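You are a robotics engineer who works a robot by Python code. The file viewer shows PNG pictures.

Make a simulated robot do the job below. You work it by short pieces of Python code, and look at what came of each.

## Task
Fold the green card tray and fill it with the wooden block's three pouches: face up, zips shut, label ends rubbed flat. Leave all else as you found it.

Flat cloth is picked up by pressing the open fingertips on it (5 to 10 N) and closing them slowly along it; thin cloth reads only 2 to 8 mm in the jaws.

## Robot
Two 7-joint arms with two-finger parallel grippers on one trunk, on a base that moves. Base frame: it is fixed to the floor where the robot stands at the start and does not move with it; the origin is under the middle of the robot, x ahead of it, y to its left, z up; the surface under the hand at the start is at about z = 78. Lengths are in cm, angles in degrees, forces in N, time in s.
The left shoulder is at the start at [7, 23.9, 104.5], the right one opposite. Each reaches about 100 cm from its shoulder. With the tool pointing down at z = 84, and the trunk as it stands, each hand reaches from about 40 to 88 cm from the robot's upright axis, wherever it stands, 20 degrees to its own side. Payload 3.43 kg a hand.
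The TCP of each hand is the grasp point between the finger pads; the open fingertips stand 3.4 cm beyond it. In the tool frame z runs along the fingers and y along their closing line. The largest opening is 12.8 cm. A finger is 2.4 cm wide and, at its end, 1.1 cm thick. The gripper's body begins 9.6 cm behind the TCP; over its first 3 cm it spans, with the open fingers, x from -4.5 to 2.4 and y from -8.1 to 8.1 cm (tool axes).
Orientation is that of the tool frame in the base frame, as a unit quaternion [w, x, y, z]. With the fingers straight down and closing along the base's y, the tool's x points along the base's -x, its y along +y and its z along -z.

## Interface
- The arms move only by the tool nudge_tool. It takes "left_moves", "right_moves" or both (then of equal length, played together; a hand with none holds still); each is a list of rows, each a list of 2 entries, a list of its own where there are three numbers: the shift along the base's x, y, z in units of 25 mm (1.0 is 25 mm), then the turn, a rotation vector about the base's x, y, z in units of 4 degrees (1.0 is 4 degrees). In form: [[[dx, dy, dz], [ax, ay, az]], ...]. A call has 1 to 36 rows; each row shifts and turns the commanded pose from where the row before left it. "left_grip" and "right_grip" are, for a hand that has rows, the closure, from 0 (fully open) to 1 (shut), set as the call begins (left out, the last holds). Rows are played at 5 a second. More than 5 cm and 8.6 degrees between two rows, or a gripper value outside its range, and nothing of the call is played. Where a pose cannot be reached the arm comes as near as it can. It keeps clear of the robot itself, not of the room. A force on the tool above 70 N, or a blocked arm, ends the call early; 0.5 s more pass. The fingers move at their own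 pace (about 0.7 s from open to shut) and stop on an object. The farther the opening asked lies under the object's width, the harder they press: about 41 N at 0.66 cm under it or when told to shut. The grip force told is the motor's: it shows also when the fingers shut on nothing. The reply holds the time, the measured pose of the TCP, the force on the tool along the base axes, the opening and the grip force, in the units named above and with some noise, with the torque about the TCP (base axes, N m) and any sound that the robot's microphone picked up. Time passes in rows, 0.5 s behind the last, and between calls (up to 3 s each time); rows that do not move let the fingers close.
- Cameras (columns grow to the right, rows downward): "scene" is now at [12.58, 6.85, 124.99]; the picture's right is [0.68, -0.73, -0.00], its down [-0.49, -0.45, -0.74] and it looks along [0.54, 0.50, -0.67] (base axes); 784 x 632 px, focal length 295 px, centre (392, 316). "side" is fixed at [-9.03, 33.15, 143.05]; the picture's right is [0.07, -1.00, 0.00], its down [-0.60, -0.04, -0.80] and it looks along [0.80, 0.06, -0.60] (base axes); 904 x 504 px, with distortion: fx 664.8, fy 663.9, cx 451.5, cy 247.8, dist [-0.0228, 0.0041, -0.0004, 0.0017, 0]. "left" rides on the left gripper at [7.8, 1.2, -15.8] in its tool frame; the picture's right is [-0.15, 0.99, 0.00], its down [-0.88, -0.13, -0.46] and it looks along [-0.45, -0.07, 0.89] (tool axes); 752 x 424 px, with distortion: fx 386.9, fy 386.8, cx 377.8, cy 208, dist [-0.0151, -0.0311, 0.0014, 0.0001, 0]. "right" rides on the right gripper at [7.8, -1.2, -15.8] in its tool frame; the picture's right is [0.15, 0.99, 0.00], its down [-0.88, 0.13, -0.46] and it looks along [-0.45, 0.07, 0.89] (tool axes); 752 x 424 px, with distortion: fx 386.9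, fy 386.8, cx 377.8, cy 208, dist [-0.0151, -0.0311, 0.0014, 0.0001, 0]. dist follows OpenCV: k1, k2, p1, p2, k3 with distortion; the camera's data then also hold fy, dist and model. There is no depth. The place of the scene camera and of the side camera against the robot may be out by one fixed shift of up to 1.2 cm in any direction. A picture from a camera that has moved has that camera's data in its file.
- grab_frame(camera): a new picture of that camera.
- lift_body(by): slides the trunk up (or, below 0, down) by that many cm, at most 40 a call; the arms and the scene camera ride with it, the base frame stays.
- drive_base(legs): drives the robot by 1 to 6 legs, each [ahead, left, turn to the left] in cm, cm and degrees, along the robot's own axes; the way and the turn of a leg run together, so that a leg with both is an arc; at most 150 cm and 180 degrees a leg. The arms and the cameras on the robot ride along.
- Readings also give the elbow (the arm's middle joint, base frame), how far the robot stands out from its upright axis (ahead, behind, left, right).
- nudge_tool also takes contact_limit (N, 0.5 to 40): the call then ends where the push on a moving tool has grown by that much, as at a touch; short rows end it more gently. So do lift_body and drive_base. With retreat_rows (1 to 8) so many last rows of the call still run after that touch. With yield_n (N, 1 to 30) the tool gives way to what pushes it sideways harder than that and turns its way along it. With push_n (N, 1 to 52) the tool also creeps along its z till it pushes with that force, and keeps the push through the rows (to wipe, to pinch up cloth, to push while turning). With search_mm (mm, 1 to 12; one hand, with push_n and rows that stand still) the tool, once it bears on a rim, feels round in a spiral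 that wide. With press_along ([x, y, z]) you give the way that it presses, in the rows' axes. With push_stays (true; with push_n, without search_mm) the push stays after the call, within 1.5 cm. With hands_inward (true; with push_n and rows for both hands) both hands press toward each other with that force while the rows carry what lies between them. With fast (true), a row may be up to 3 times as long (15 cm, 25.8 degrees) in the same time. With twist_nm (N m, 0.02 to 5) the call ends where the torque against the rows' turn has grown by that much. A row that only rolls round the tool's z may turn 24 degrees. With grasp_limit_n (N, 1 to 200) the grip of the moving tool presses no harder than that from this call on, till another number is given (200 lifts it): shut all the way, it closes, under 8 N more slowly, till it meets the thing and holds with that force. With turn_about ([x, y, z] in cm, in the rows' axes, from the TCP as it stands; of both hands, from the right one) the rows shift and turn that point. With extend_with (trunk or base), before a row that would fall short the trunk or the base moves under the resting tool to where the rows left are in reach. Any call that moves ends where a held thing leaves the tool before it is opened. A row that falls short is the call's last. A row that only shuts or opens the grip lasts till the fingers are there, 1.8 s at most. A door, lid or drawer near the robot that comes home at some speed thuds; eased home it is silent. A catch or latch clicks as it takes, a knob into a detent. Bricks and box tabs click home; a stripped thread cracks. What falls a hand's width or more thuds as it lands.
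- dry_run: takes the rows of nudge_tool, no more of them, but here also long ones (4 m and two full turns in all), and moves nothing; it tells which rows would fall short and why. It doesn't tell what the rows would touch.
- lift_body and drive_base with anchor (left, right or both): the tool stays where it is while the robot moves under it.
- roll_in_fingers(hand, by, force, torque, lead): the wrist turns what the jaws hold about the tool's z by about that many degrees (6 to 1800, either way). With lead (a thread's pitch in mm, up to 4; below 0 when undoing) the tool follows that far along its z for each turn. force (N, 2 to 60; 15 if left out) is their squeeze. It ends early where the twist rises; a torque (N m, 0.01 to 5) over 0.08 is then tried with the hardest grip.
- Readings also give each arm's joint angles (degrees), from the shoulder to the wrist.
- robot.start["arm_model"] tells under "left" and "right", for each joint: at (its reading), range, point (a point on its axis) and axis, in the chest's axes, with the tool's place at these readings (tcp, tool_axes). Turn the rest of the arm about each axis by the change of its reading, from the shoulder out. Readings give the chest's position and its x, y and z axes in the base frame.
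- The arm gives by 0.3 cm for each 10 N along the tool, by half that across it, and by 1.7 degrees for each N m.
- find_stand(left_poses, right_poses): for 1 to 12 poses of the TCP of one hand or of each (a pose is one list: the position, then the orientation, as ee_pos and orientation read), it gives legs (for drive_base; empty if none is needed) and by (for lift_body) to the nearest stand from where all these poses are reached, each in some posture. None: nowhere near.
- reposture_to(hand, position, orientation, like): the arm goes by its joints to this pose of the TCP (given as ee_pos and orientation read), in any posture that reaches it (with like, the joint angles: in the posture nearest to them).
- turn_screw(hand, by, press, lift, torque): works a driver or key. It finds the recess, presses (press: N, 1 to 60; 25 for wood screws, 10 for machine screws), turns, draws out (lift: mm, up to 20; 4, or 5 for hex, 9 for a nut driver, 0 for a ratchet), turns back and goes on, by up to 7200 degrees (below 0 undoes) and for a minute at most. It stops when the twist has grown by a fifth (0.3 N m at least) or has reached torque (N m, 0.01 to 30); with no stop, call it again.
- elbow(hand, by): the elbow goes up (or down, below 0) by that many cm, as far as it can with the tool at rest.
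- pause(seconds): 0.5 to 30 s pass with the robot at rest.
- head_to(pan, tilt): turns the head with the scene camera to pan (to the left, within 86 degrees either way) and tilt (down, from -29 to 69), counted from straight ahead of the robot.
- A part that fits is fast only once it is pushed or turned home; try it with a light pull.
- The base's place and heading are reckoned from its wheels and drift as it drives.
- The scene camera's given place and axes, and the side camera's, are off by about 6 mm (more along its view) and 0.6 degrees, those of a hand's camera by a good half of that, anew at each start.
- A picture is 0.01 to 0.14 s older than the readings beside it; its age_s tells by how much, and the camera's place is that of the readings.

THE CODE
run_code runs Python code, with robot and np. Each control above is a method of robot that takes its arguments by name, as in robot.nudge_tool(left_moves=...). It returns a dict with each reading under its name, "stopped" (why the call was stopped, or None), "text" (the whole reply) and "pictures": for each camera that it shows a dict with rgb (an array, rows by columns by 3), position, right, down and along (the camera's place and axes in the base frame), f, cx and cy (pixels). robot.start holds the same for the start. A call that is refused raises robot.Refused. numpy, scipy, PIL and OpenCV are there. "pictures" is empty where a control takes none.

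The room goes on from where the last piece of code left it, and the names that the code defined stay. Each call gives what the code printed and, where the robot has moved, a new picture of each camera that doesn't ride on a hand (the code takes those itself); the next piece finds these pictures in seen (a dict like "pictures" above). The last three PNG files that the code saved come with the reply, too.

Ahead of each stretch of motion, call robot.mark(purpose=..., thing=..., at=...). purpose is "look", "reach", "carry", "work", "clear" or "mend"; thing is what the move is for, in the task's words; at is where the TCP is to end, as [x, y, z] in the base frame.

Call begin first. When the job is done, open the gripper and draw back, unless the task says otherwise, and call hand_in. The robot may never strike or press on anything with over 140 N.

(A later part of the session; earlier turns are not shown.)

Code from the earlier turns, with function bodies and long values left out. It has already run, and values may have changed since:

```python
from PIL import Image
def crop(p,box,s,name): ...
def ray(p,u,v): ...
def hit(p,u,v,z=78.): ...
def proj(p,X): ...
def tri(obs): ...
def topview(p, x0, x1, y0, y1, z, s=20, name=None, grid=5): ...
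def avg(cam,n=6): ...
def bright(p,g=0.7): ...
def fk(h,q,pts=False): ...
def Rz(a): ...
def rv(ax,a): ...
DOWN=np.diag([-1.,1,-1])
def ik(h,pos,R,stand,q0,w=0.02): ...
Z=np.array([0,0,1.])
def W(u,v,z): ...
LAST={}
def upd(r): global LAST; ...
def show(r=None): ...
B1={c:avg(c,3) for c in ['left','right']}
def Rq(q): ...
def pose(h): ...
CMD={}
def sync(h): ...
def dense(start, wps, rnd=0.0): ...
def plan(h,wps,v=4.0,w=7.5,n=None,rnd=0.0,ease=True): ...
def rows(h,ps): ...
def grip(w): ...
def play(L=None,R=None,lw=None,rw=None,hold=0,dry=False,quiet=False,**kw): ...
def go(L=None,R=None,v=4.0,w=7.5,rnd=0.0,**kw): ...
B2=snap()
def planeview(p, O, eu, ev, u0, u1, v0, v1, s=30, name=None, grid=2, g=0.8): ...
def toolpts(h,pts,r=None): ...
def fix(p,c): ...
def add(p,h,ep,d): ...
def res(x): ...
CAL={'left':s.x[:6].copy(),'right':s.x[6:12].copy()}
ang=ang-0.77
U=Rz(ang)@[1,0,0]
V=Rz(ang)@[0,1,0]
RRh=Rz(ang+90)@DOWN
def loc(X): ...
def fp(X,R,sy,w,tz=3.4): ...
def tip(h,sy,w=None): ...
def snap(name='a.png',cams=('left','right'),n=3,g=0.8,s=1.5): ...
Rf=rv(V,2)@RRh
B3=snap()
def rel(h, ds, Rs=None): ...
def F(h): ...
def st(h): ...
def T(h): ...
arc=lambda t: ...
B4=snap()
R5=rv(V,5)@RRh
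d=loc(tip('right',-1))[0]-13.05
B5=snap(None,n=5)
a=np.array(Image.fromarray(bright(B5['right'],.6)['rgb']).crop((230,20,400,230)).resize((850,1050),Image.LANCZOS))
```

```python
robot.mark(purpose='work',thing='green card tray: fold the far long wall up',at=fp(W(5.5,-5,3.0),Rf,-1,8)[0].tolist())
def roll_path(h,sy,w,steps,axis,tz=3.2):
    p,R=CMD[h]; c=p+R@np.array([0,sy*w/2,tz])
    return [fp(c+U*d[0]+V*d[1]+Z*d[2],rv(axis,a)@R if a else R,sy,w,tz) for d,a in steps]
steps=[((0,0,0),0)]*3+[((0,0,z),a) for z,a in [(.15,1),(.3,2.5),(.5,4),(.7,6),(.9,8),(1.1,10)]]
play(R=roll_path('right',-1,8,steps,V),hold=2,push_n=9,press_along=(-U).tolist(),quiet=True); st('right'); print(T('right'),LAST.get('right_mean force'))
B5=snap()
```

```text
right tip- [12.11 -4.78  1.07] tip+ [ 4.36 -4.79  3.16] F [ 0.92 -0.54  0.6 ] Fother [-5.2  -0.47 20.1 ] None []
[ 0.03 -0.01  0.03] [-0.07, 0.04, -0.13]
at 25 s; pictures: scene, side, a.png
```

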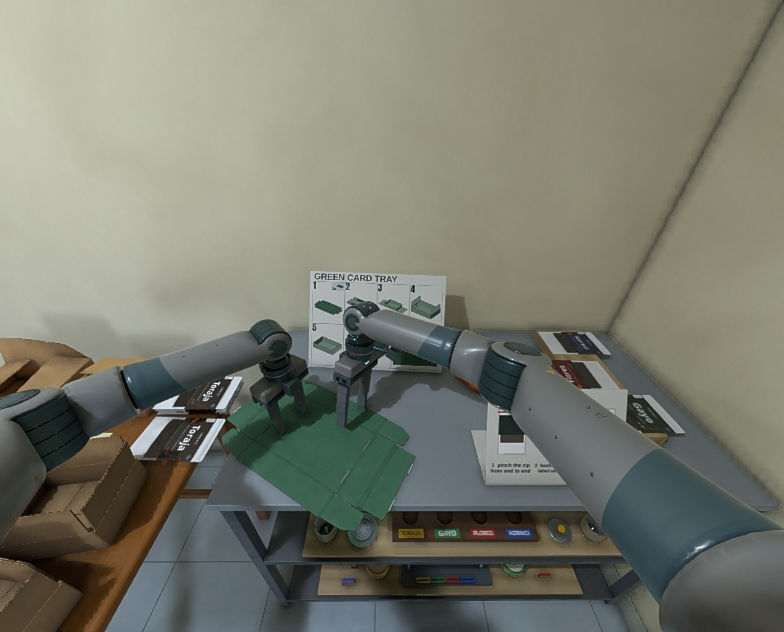

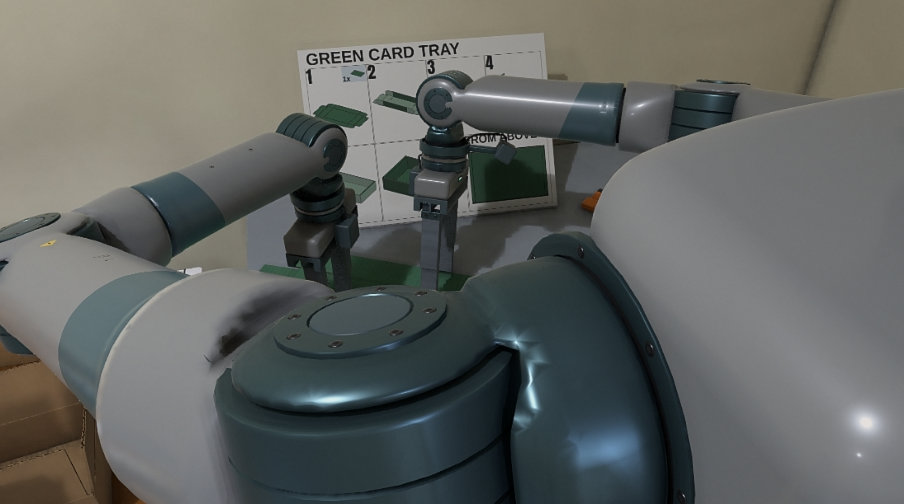

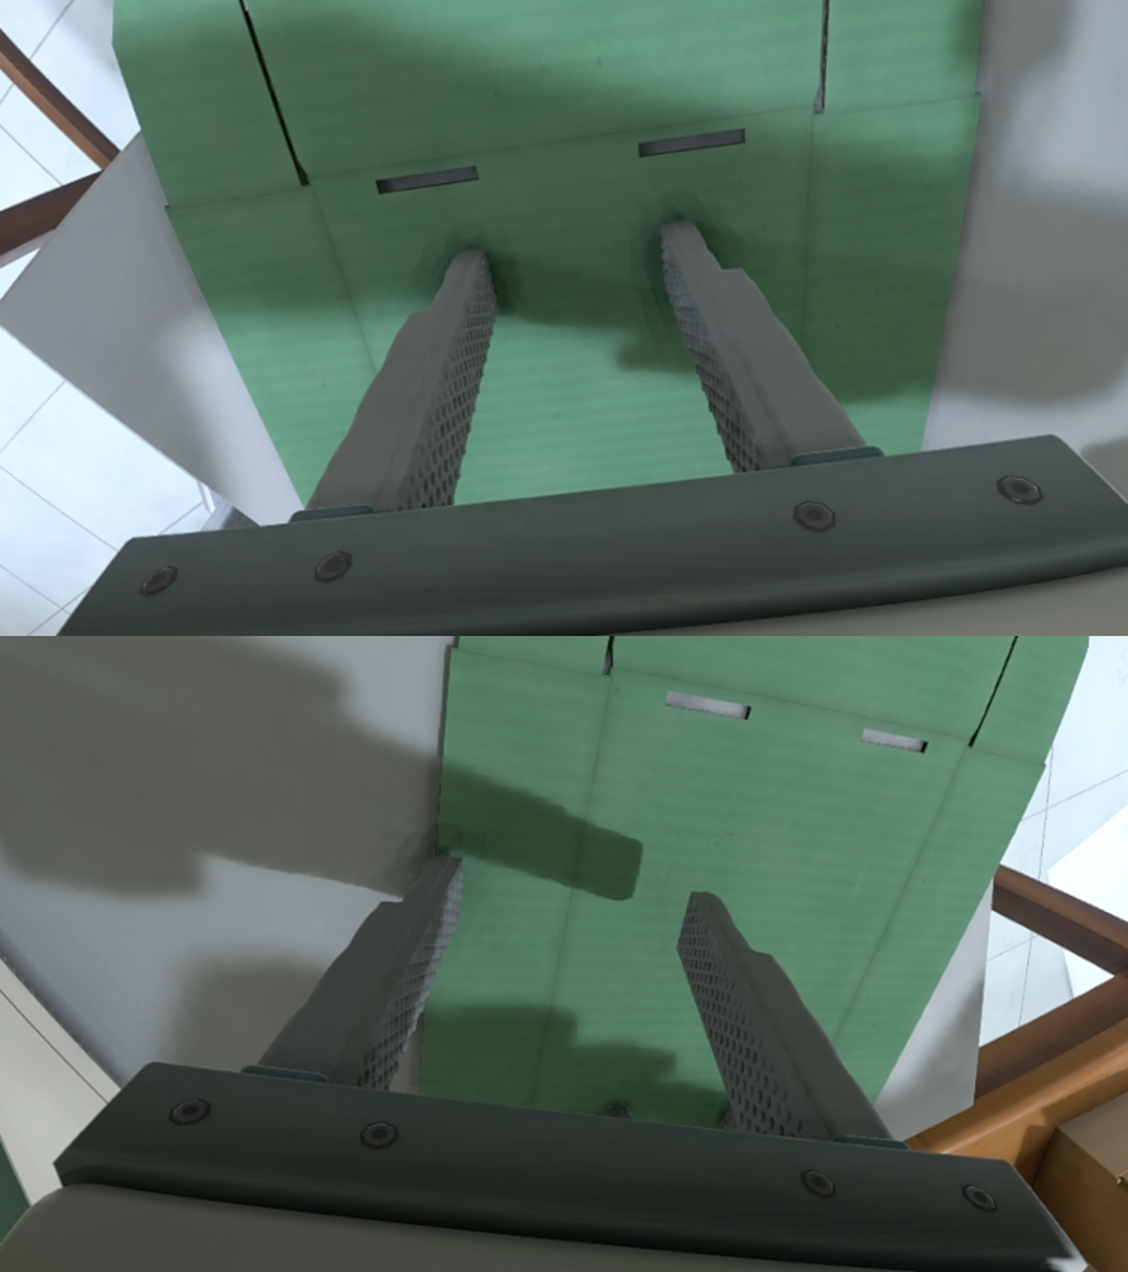

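```python
planeview(B5['left'],W(0,0,.3),U,V,-15,15,-4,18,45,'a.png',grid=1)
planeview(B5['right'],W(0,0,.3),U,V,-15,15,-17,12,45,'b.png',grid=1)
print(loc(B5['left']['position']),loc(B5['right']['position']))
```

```text
[ 0.88 16.19 19.1 ] [ 14.35 -12.84  20.58]
at 25 s; pictures: a.png, b.png
```

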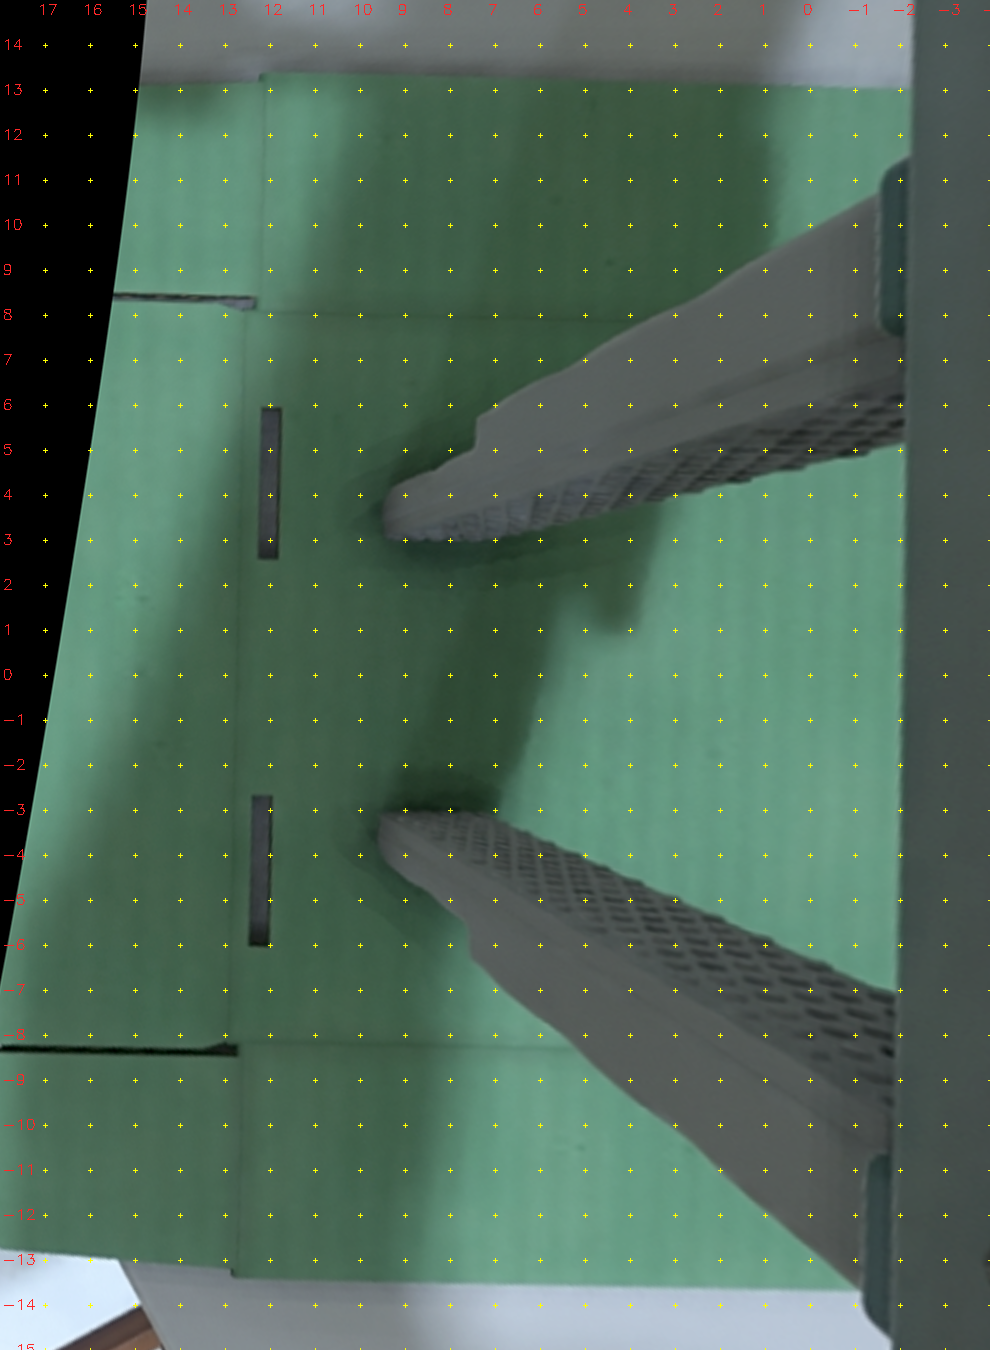

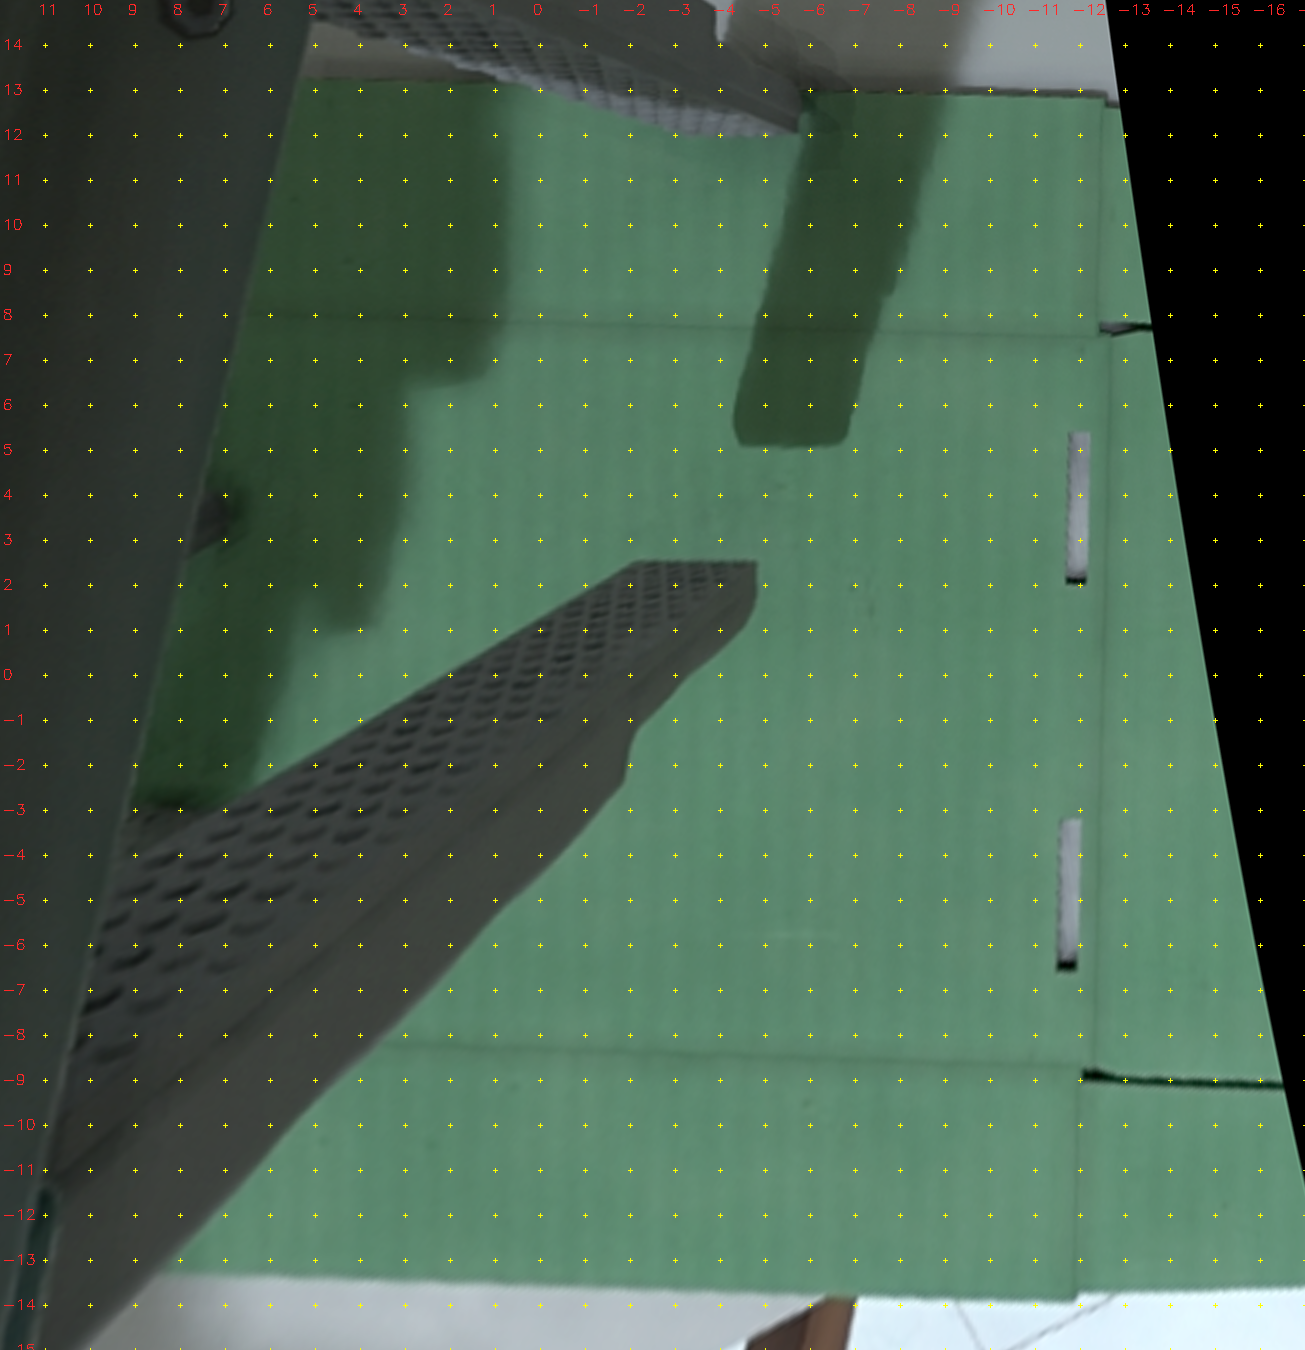

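```python
C=W(-0.27,0.1,0); ang=ang-1.45; U=Rz(ang)@[1,0,0];V=Rz(ang)@[0,1,0]
RLh=Rz(ang-90)@DOWN; RRh=Rz(ang+90)@DOWN
TN=np.array([np.cos(np.radians(18.4)),np.sin(np.radians(18.4)),0]);TT=np.array([-TN[1],TN[0],0])
e1=hit(B2['left'],0,0)
# table edges from the calibrated hand pictures
pl=fix(B1['left'],CAL['left'])
E=[hit(pl,u/1.5,v/1.5,78.05) for u,v in [(492,204),(300,219),(60,240),(530,480)]]
print(np.array(E)); print([(round(e@TN,2),round(e@TT,2)) for e in E])
sync('left');sync('right')
Rn=rv(V,-30)@RRh
Rw=[fp(W(11,-7,3),rv(V,10)@RRh,-1,8),fp(W(-8,-11,4),rv(V,-15)@RRh,1,8),fp(W(-15.5,-10.7,2.0),Rn,1,8,1.8),fp(W(-14.2,-10.7,0.1),Rn,1,8,1.8)]
Lw=[(W(0,8.3,4.8),RLh),(W(0,3,4.8),RLh),(W(0,3,4.0),RLh)]
go(Lw,Rw,rnd=2,dry=True)
for sy in (1,): print(loc(Rw[-1][0]+Rn@[0,4,3.4]), (Rw[-1][0]+Rn@[-1.2,4,3.4])@TN)
```

```text
[[37.34 60.42 78.05]
 [43.02 42.76 78.05]
 [50.7  18.69 78.05]
 [69.84 70.9  78.05]]
[(np.float64(54.5), np.float64(45.54)), (np.float64(54.32), np.float64(27.0)), (np.float64(54.01), np.float64(1.73)), (np.float64(88.65), np.float64(45.23))]
every row is in reach
[-13.4  -10.7   -1.29] 53.71368681148728
at 25 s; pictures: scene, side
```

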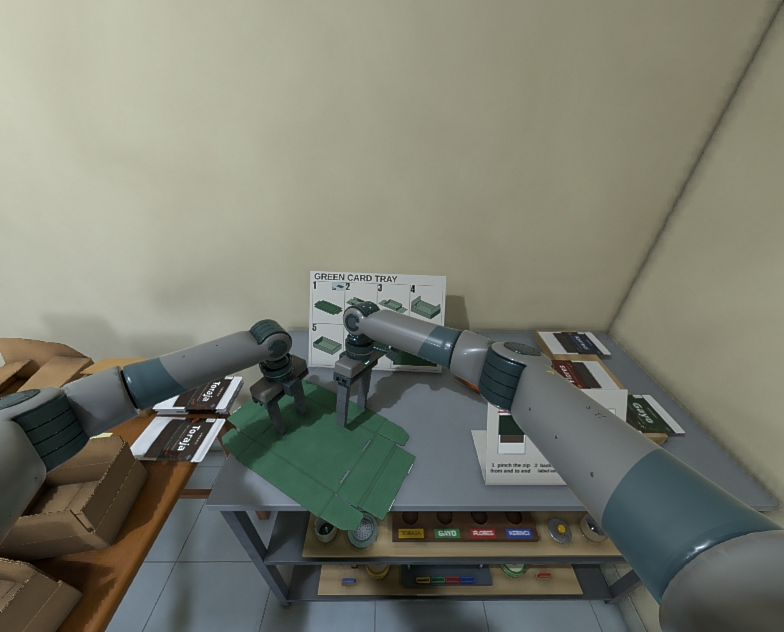

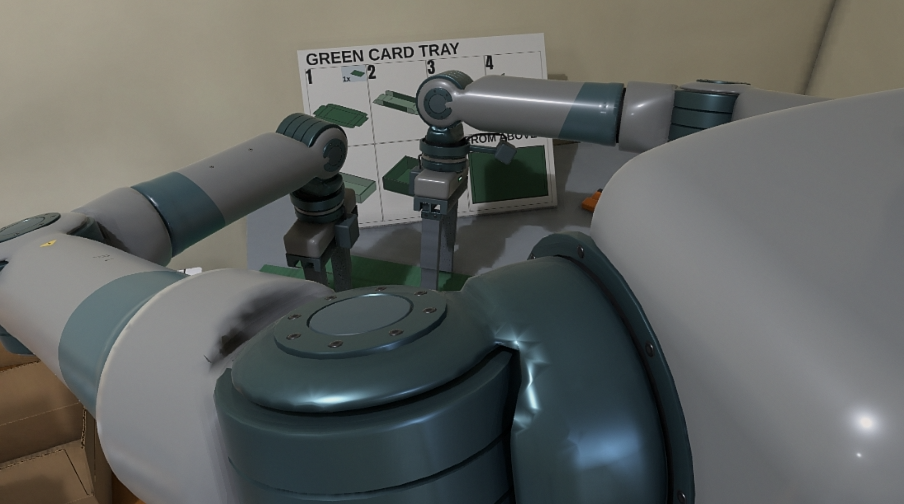

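```python
TA=17.8; TN=Rz(TA)@[1,0,0]; TT=Rz(TA)@[0,1,0]
print([(round(e@TN,2),round(e@TT,2)) for e in E])
TZ=2.1; vf=-11.5
Rw=[fp(W(11,-7,3),rv(V,10)@RRh,-1,8),fp(W(-8,vf,4),rv(V,-15)@RRh,1,8),fp(W(-15.6,vf,2.2),Rn,1,8,TZ),fp(W(-14.4,vf,0.0),Rn,1,8,TZ)]
Lw=[(W(0,8.3,5.2),RLh),(W(0,3.5,5.2),RLh),(W(0,3.5,4.3),RLh)]
robot.mark(purpose='reach',thing='green card tray: near long wall',at=Rw[-1][0].tolist())
n=len(plan('right',Rw,3,7,None,2))
pl_=plan('left',Lw,n=8,rnd=.6); 
play(L=[CMD['left']]*3+pl_,R=plan('right',Rw,3,7,n,2),quiet=True); st('right')
robot.mark(purpose='work',thing='green card tray: hold its base down',at=W(0,3.5,3.7).tolist())
play(L=[CMD['left']]*4,push_n=20,push_stays=True,quiet=True); st('left'); st('right')
B6=snap()
```

```text
[(np.float64(54.02), np.float64(46.11)), (np.float64(54.04), np.float64(27.56)), (np.float64(53.99), np.float64(2.3)), (np.float64(88.17), np.float64(46.15))]
    right tip- [ -6.91 -11.58   2.97] tip+ [-13.86 -11.56  -1.04] F [ 0.18 -0.37  0.  ] Fother [-2.88  0.1   8.5 ] None []
    left tip- [-2.75  3.59  0.35] tip+ [3.18 3.66 0.35] F [-4.74  1.13 19.2 ] Fother [-0.4 -0.5  0.1] None []
    right tip- [ -6.94 -11.63   2.95] tip+ [-13.89 -11.61  -1.06] F [-0.4 -0.5  0.1] Fother [-4.74  1.13 19.2 ] None []
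at 29 s; pictures: scene, side, a.png
```

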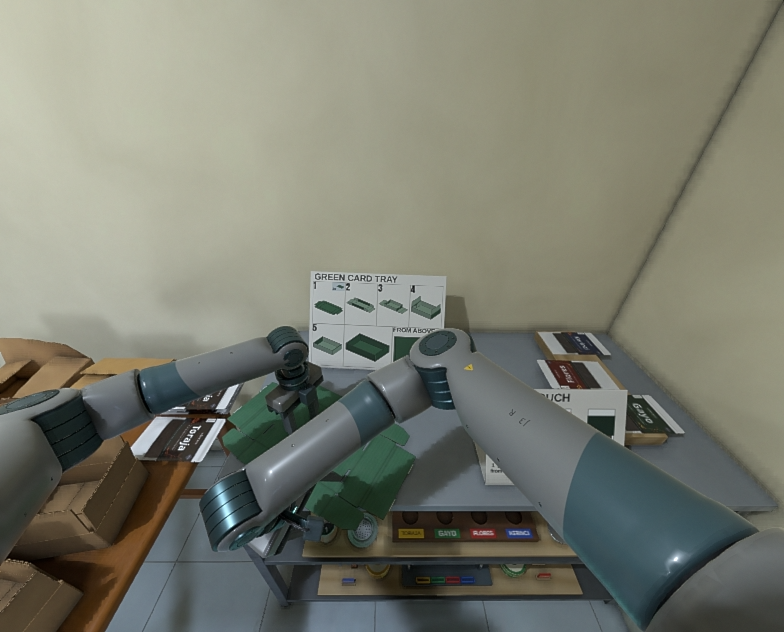

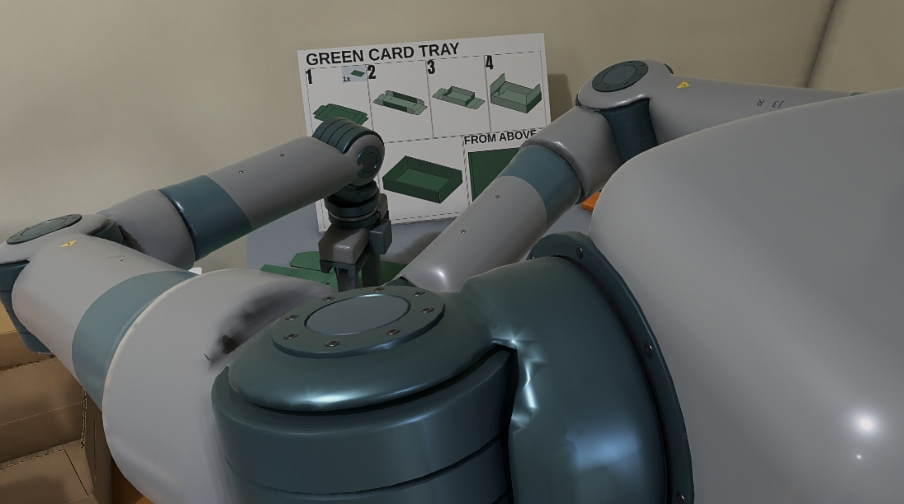

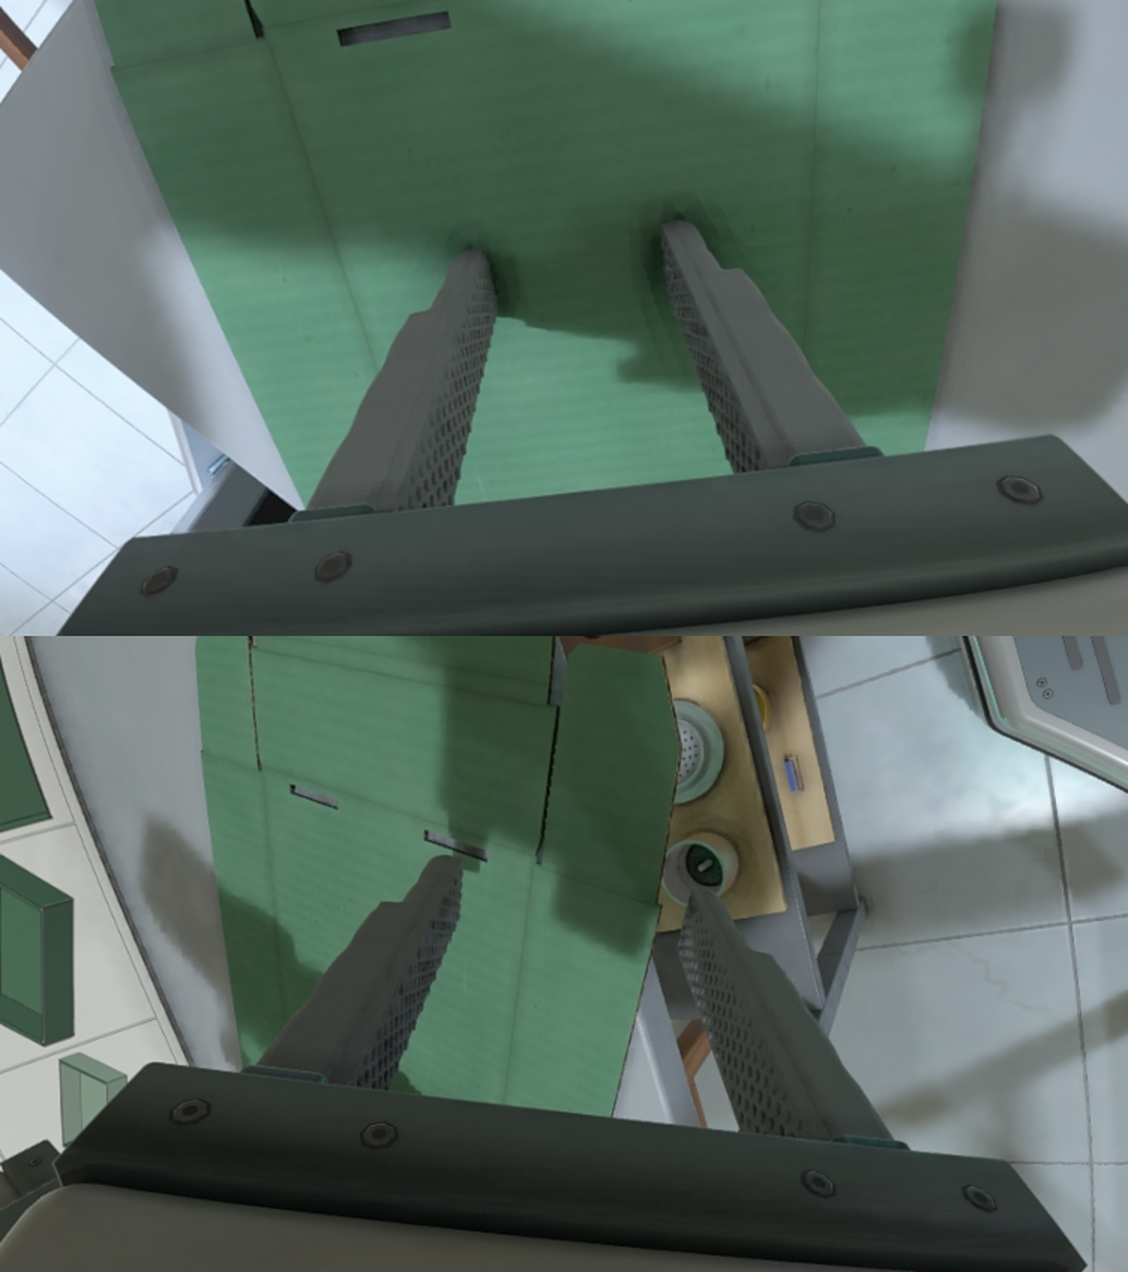

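```python
print(W(-12.7,-10.4,0)@TN)
planeview(B6['right'],W(0,0,.3),U,V,-17,10,-22,2,40,'b.png',grid=1)
sync('right')
def wallpose(side,th,phi,v,R0,sy,w=8,tz=2.1,uc=8.07,Rw=5.26,bias=.15,zc=.2):
    # side=-1 near, +1 far ; pad point tz on the wall's edge
    t=np.radians(th); r=Rw-bias
    X=W(side*(uc+r*np.cos(t)+.1*np.sin(t)),v,zc+r*np.sin(t)-.1*np.cos(t))
    return fp(X,rv(V,side*phi)@R0,sy,w,tz)
robot.mark(purpose='work',thing='green card tray: fold the near long wall up',at=wallpose(-1,90,0,vf,RRh,1)[0].tolist())
ps=[fp(W(-13.9,vf,.1),Rn,1,8,TZ)]+[wallpose(-1,t,30,vf,RRh,1) for t in (2,7,14,22,31,40)]
play(R=ps,hold=2,quiet=True); st('right'); print(T('right'),LAST.get('right_mean force'))
B7=snap()
```

```text
53.614824233107186
    right tip- [ -4.37 -11.69   5.96] tip+ [-11.39 -11.73   1.95] F [-4.62 -3.24 -3.7 ] Fother [ 2.93 -0.29 19.2 ] None []
[-0.13  0.13  0.09] [-5.26, -2.15, -4.54]
at 31 s; pictures: scene, side, b.png, a.png
```

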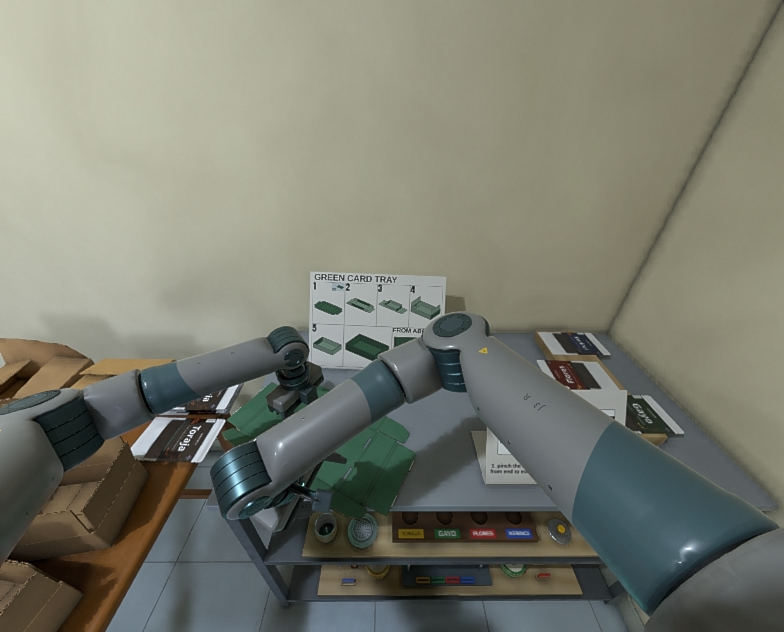

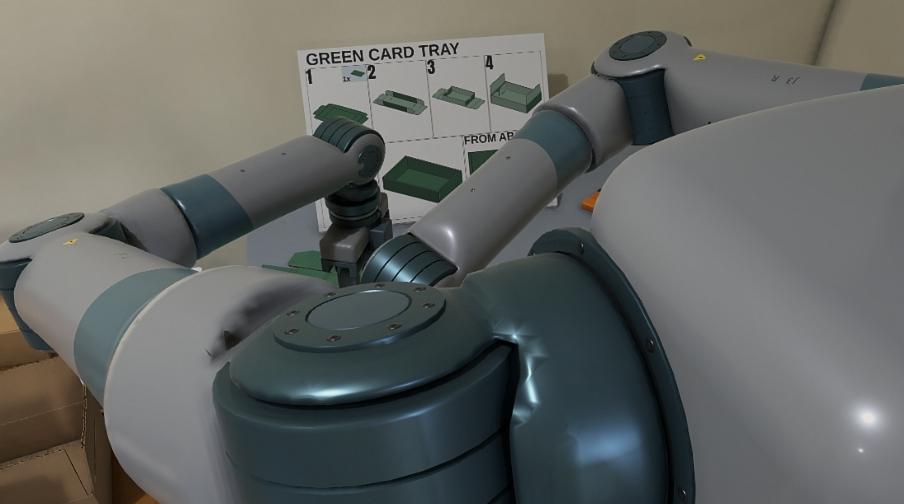

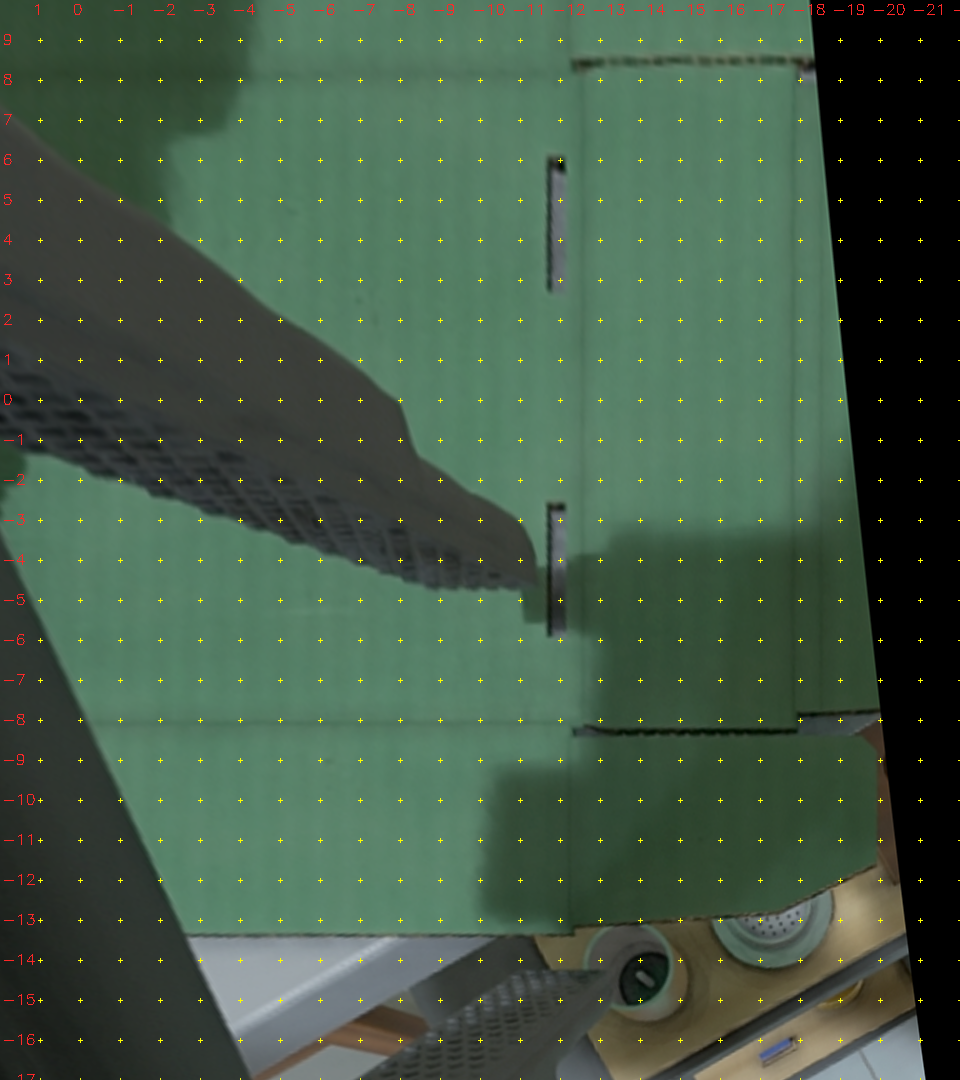

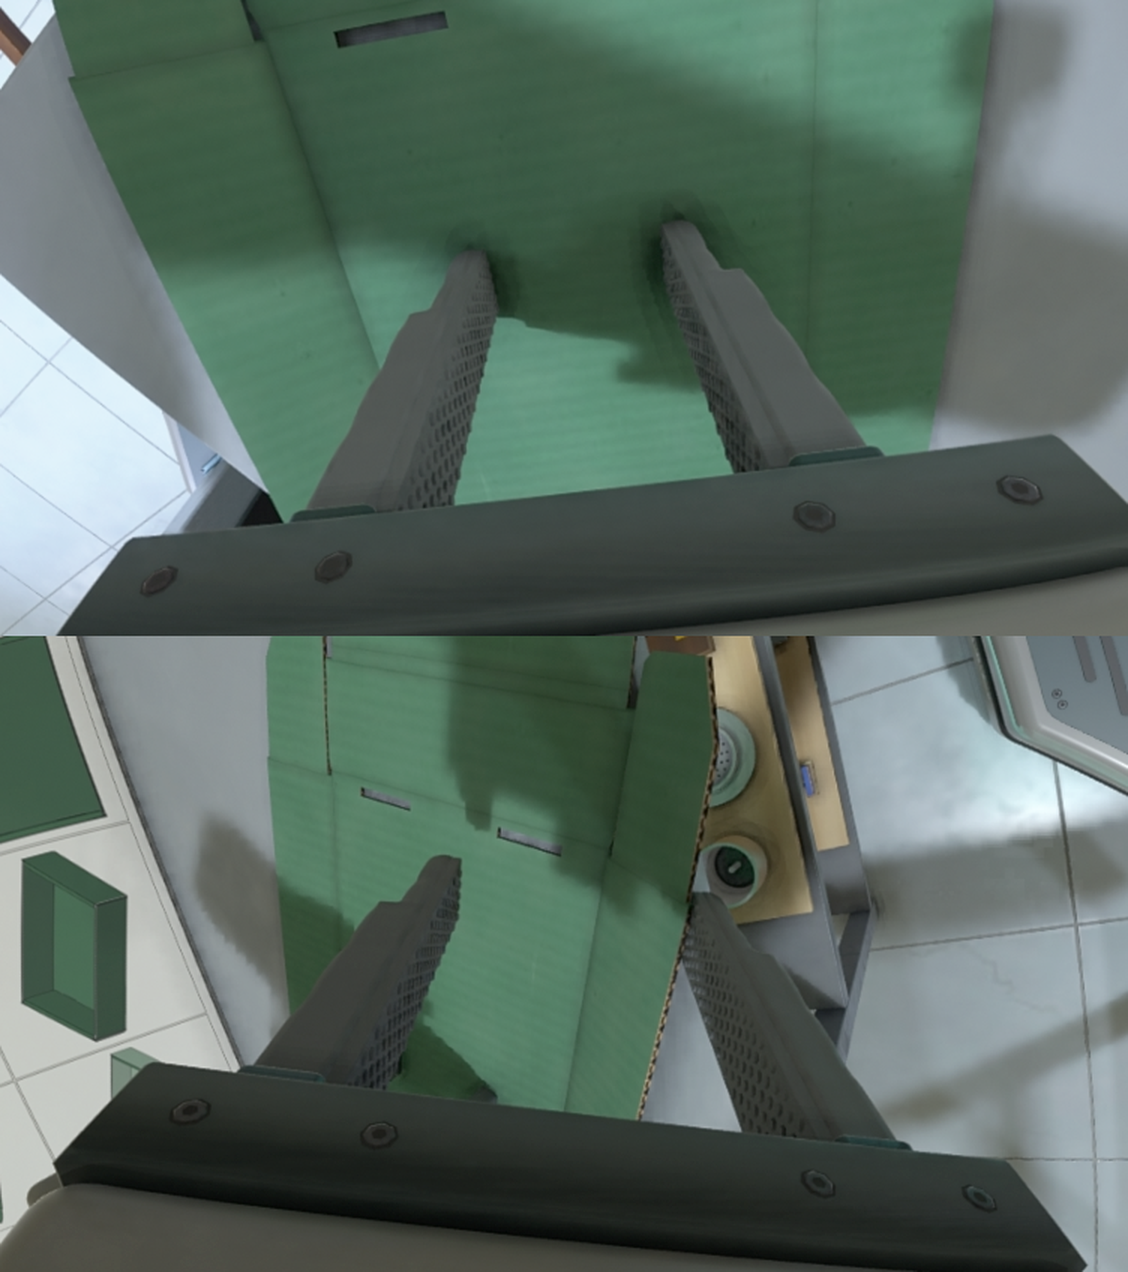

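```python
planeview(B7['right'],W(0,0,.3),U,V,-17,10,-22,2,40,'b.png',grid=1)
planeview(B7['left'],W(0,0,.3),U,V,-17,15,-6,15,36,'c.png',grid=1)
crop(bright(B7['right'],.7),(380,100,540,290),6,'a.png')
print(loc(B7['left']['position']),loc(B7['right']['position']))
```

```text
[ 0.88 11.33 19.12] [-16.48 -19.56  21.44]
at 31 s; pictures: b.png, c.png, a.png
```

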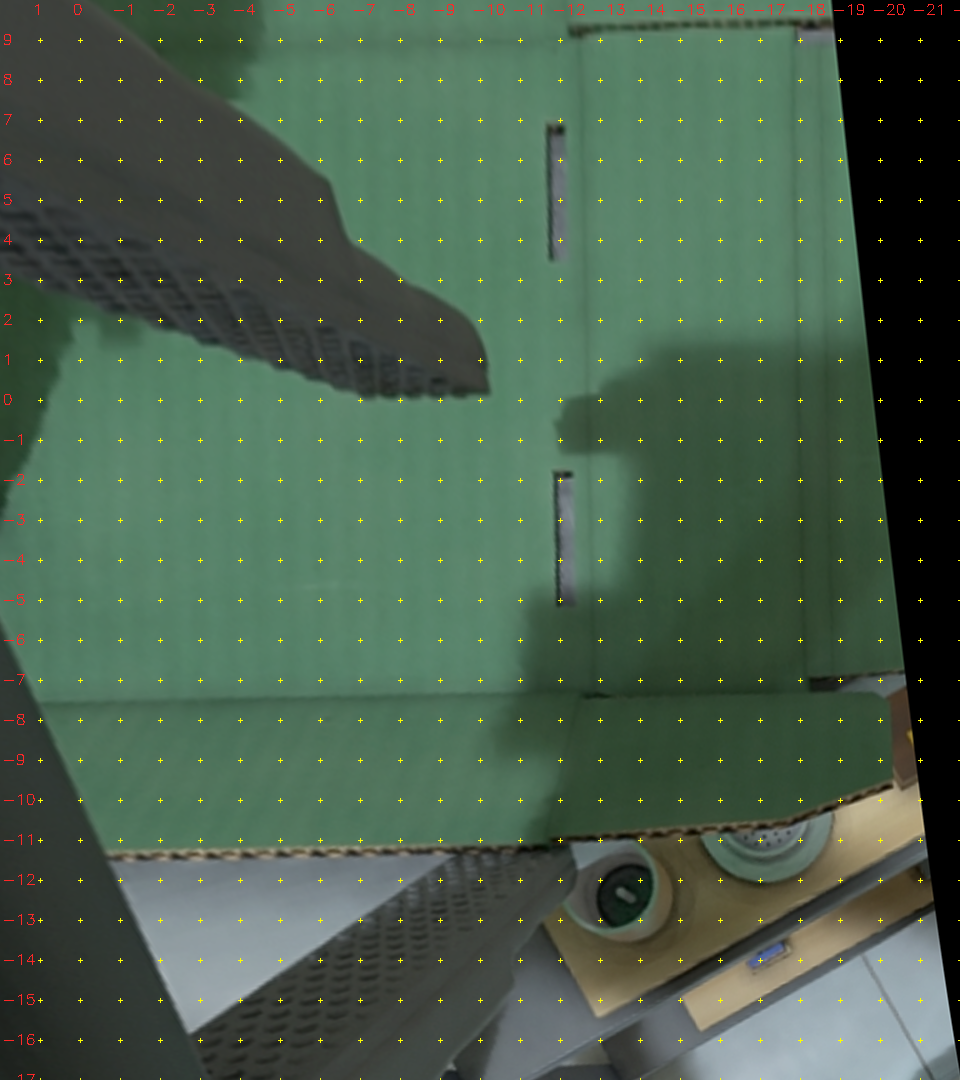

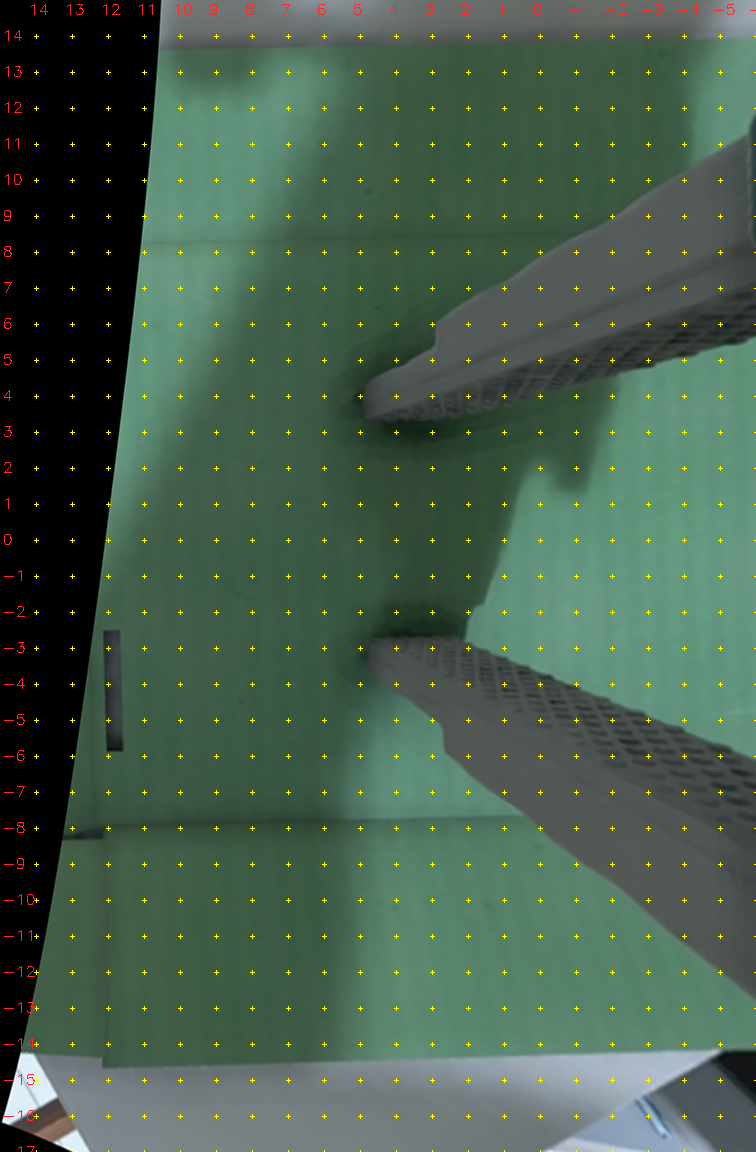

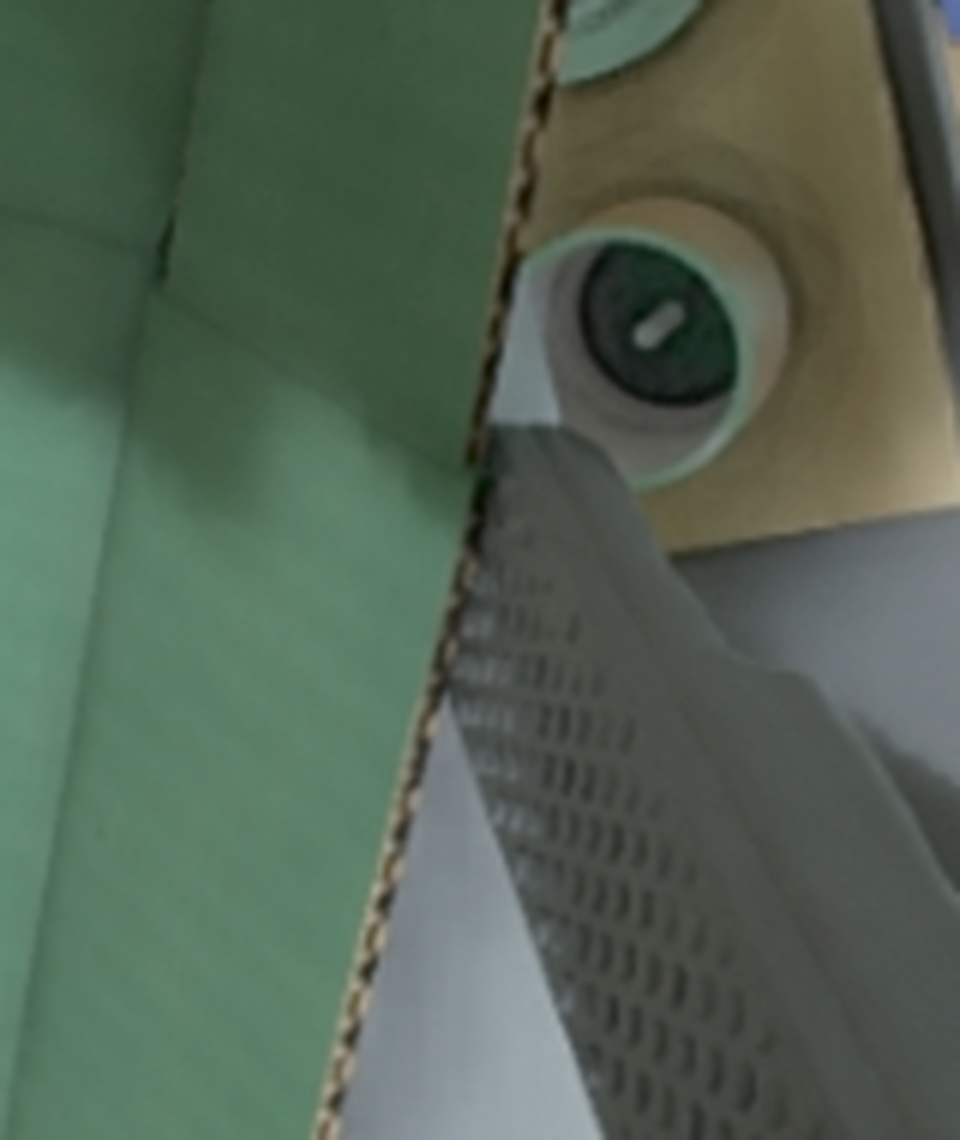

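```python
def setframe(du,dv,da):
    global C,ang,U,V,RLh,RRh
    C=W(du,dv,0); ang=ang+da; U=Rz(ang)@[1,0,0];V=Rz(ang)@[0,1,0]; RLh=Rz(ang-90)@DOWN; RRh=Rz(ang+90)@DOWN
setframe(.43,-.1,1.5)
def pinchpose(side,th,v,R0,rtip=2.5,uc=8.07,zc=.3,off=0):
    # tool along the wall (tips toward the crease), wall's mid plane between the pads
    t=np.radians(th); er=U*side*np.cos(t)+Z*np.sin(t); en=U*side*np.sin(t)-Z*np.cos(t)
    return (W(side*uc,v,zc)+er*(rtip+3.4)+en*(.13+off),rv(V,side*(90-th))@R0)
vf=-11.3
ps=[wallpose(-1,38,32,vf,RRh,1,tz=2.1),wallpose(-1,45,35,vf,RRh,1,tz=1.7),wallpose(-1,52,35,vf,RRh,1,tz=1.1),wallpose(-1,56,33,vf,RRh,1,tz=.7)]
CMD['right']=(CMD['right'][0],CMD['right'][1])
pp=pinchpose(-1,52,vf,RRh)
a=ps[-1]; ps2=[(a[0]+(pp[0]-a[0])*t,rv(V,-(33+5*t))@RRh) for t in (.2,.5,.8,1)]
play(R=ps+ps2,dry=True)
play(R=ps,quiet=True); st('right')
play(R=ps2,hold=1,quiet=True); st('right')
B8=snap()
```

```text
every row is in reach
    right tip- [ -3.11 -11.22   6.27] tip+ [ -9.94 -11.28   1.94] F [-7.56 -2.03 -1.4 ] Fother [ 7.27  0.85 17.7 ] None []
    right tip- [ -5.42 -11.25   5.57] tip+ [-11.21 -11.2    0.66] F [22.3 -6.6 29.7] Fother [ 2.53  4.95 22.4 ] None []
at 34 s; pictures: scene, side, a.png
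```

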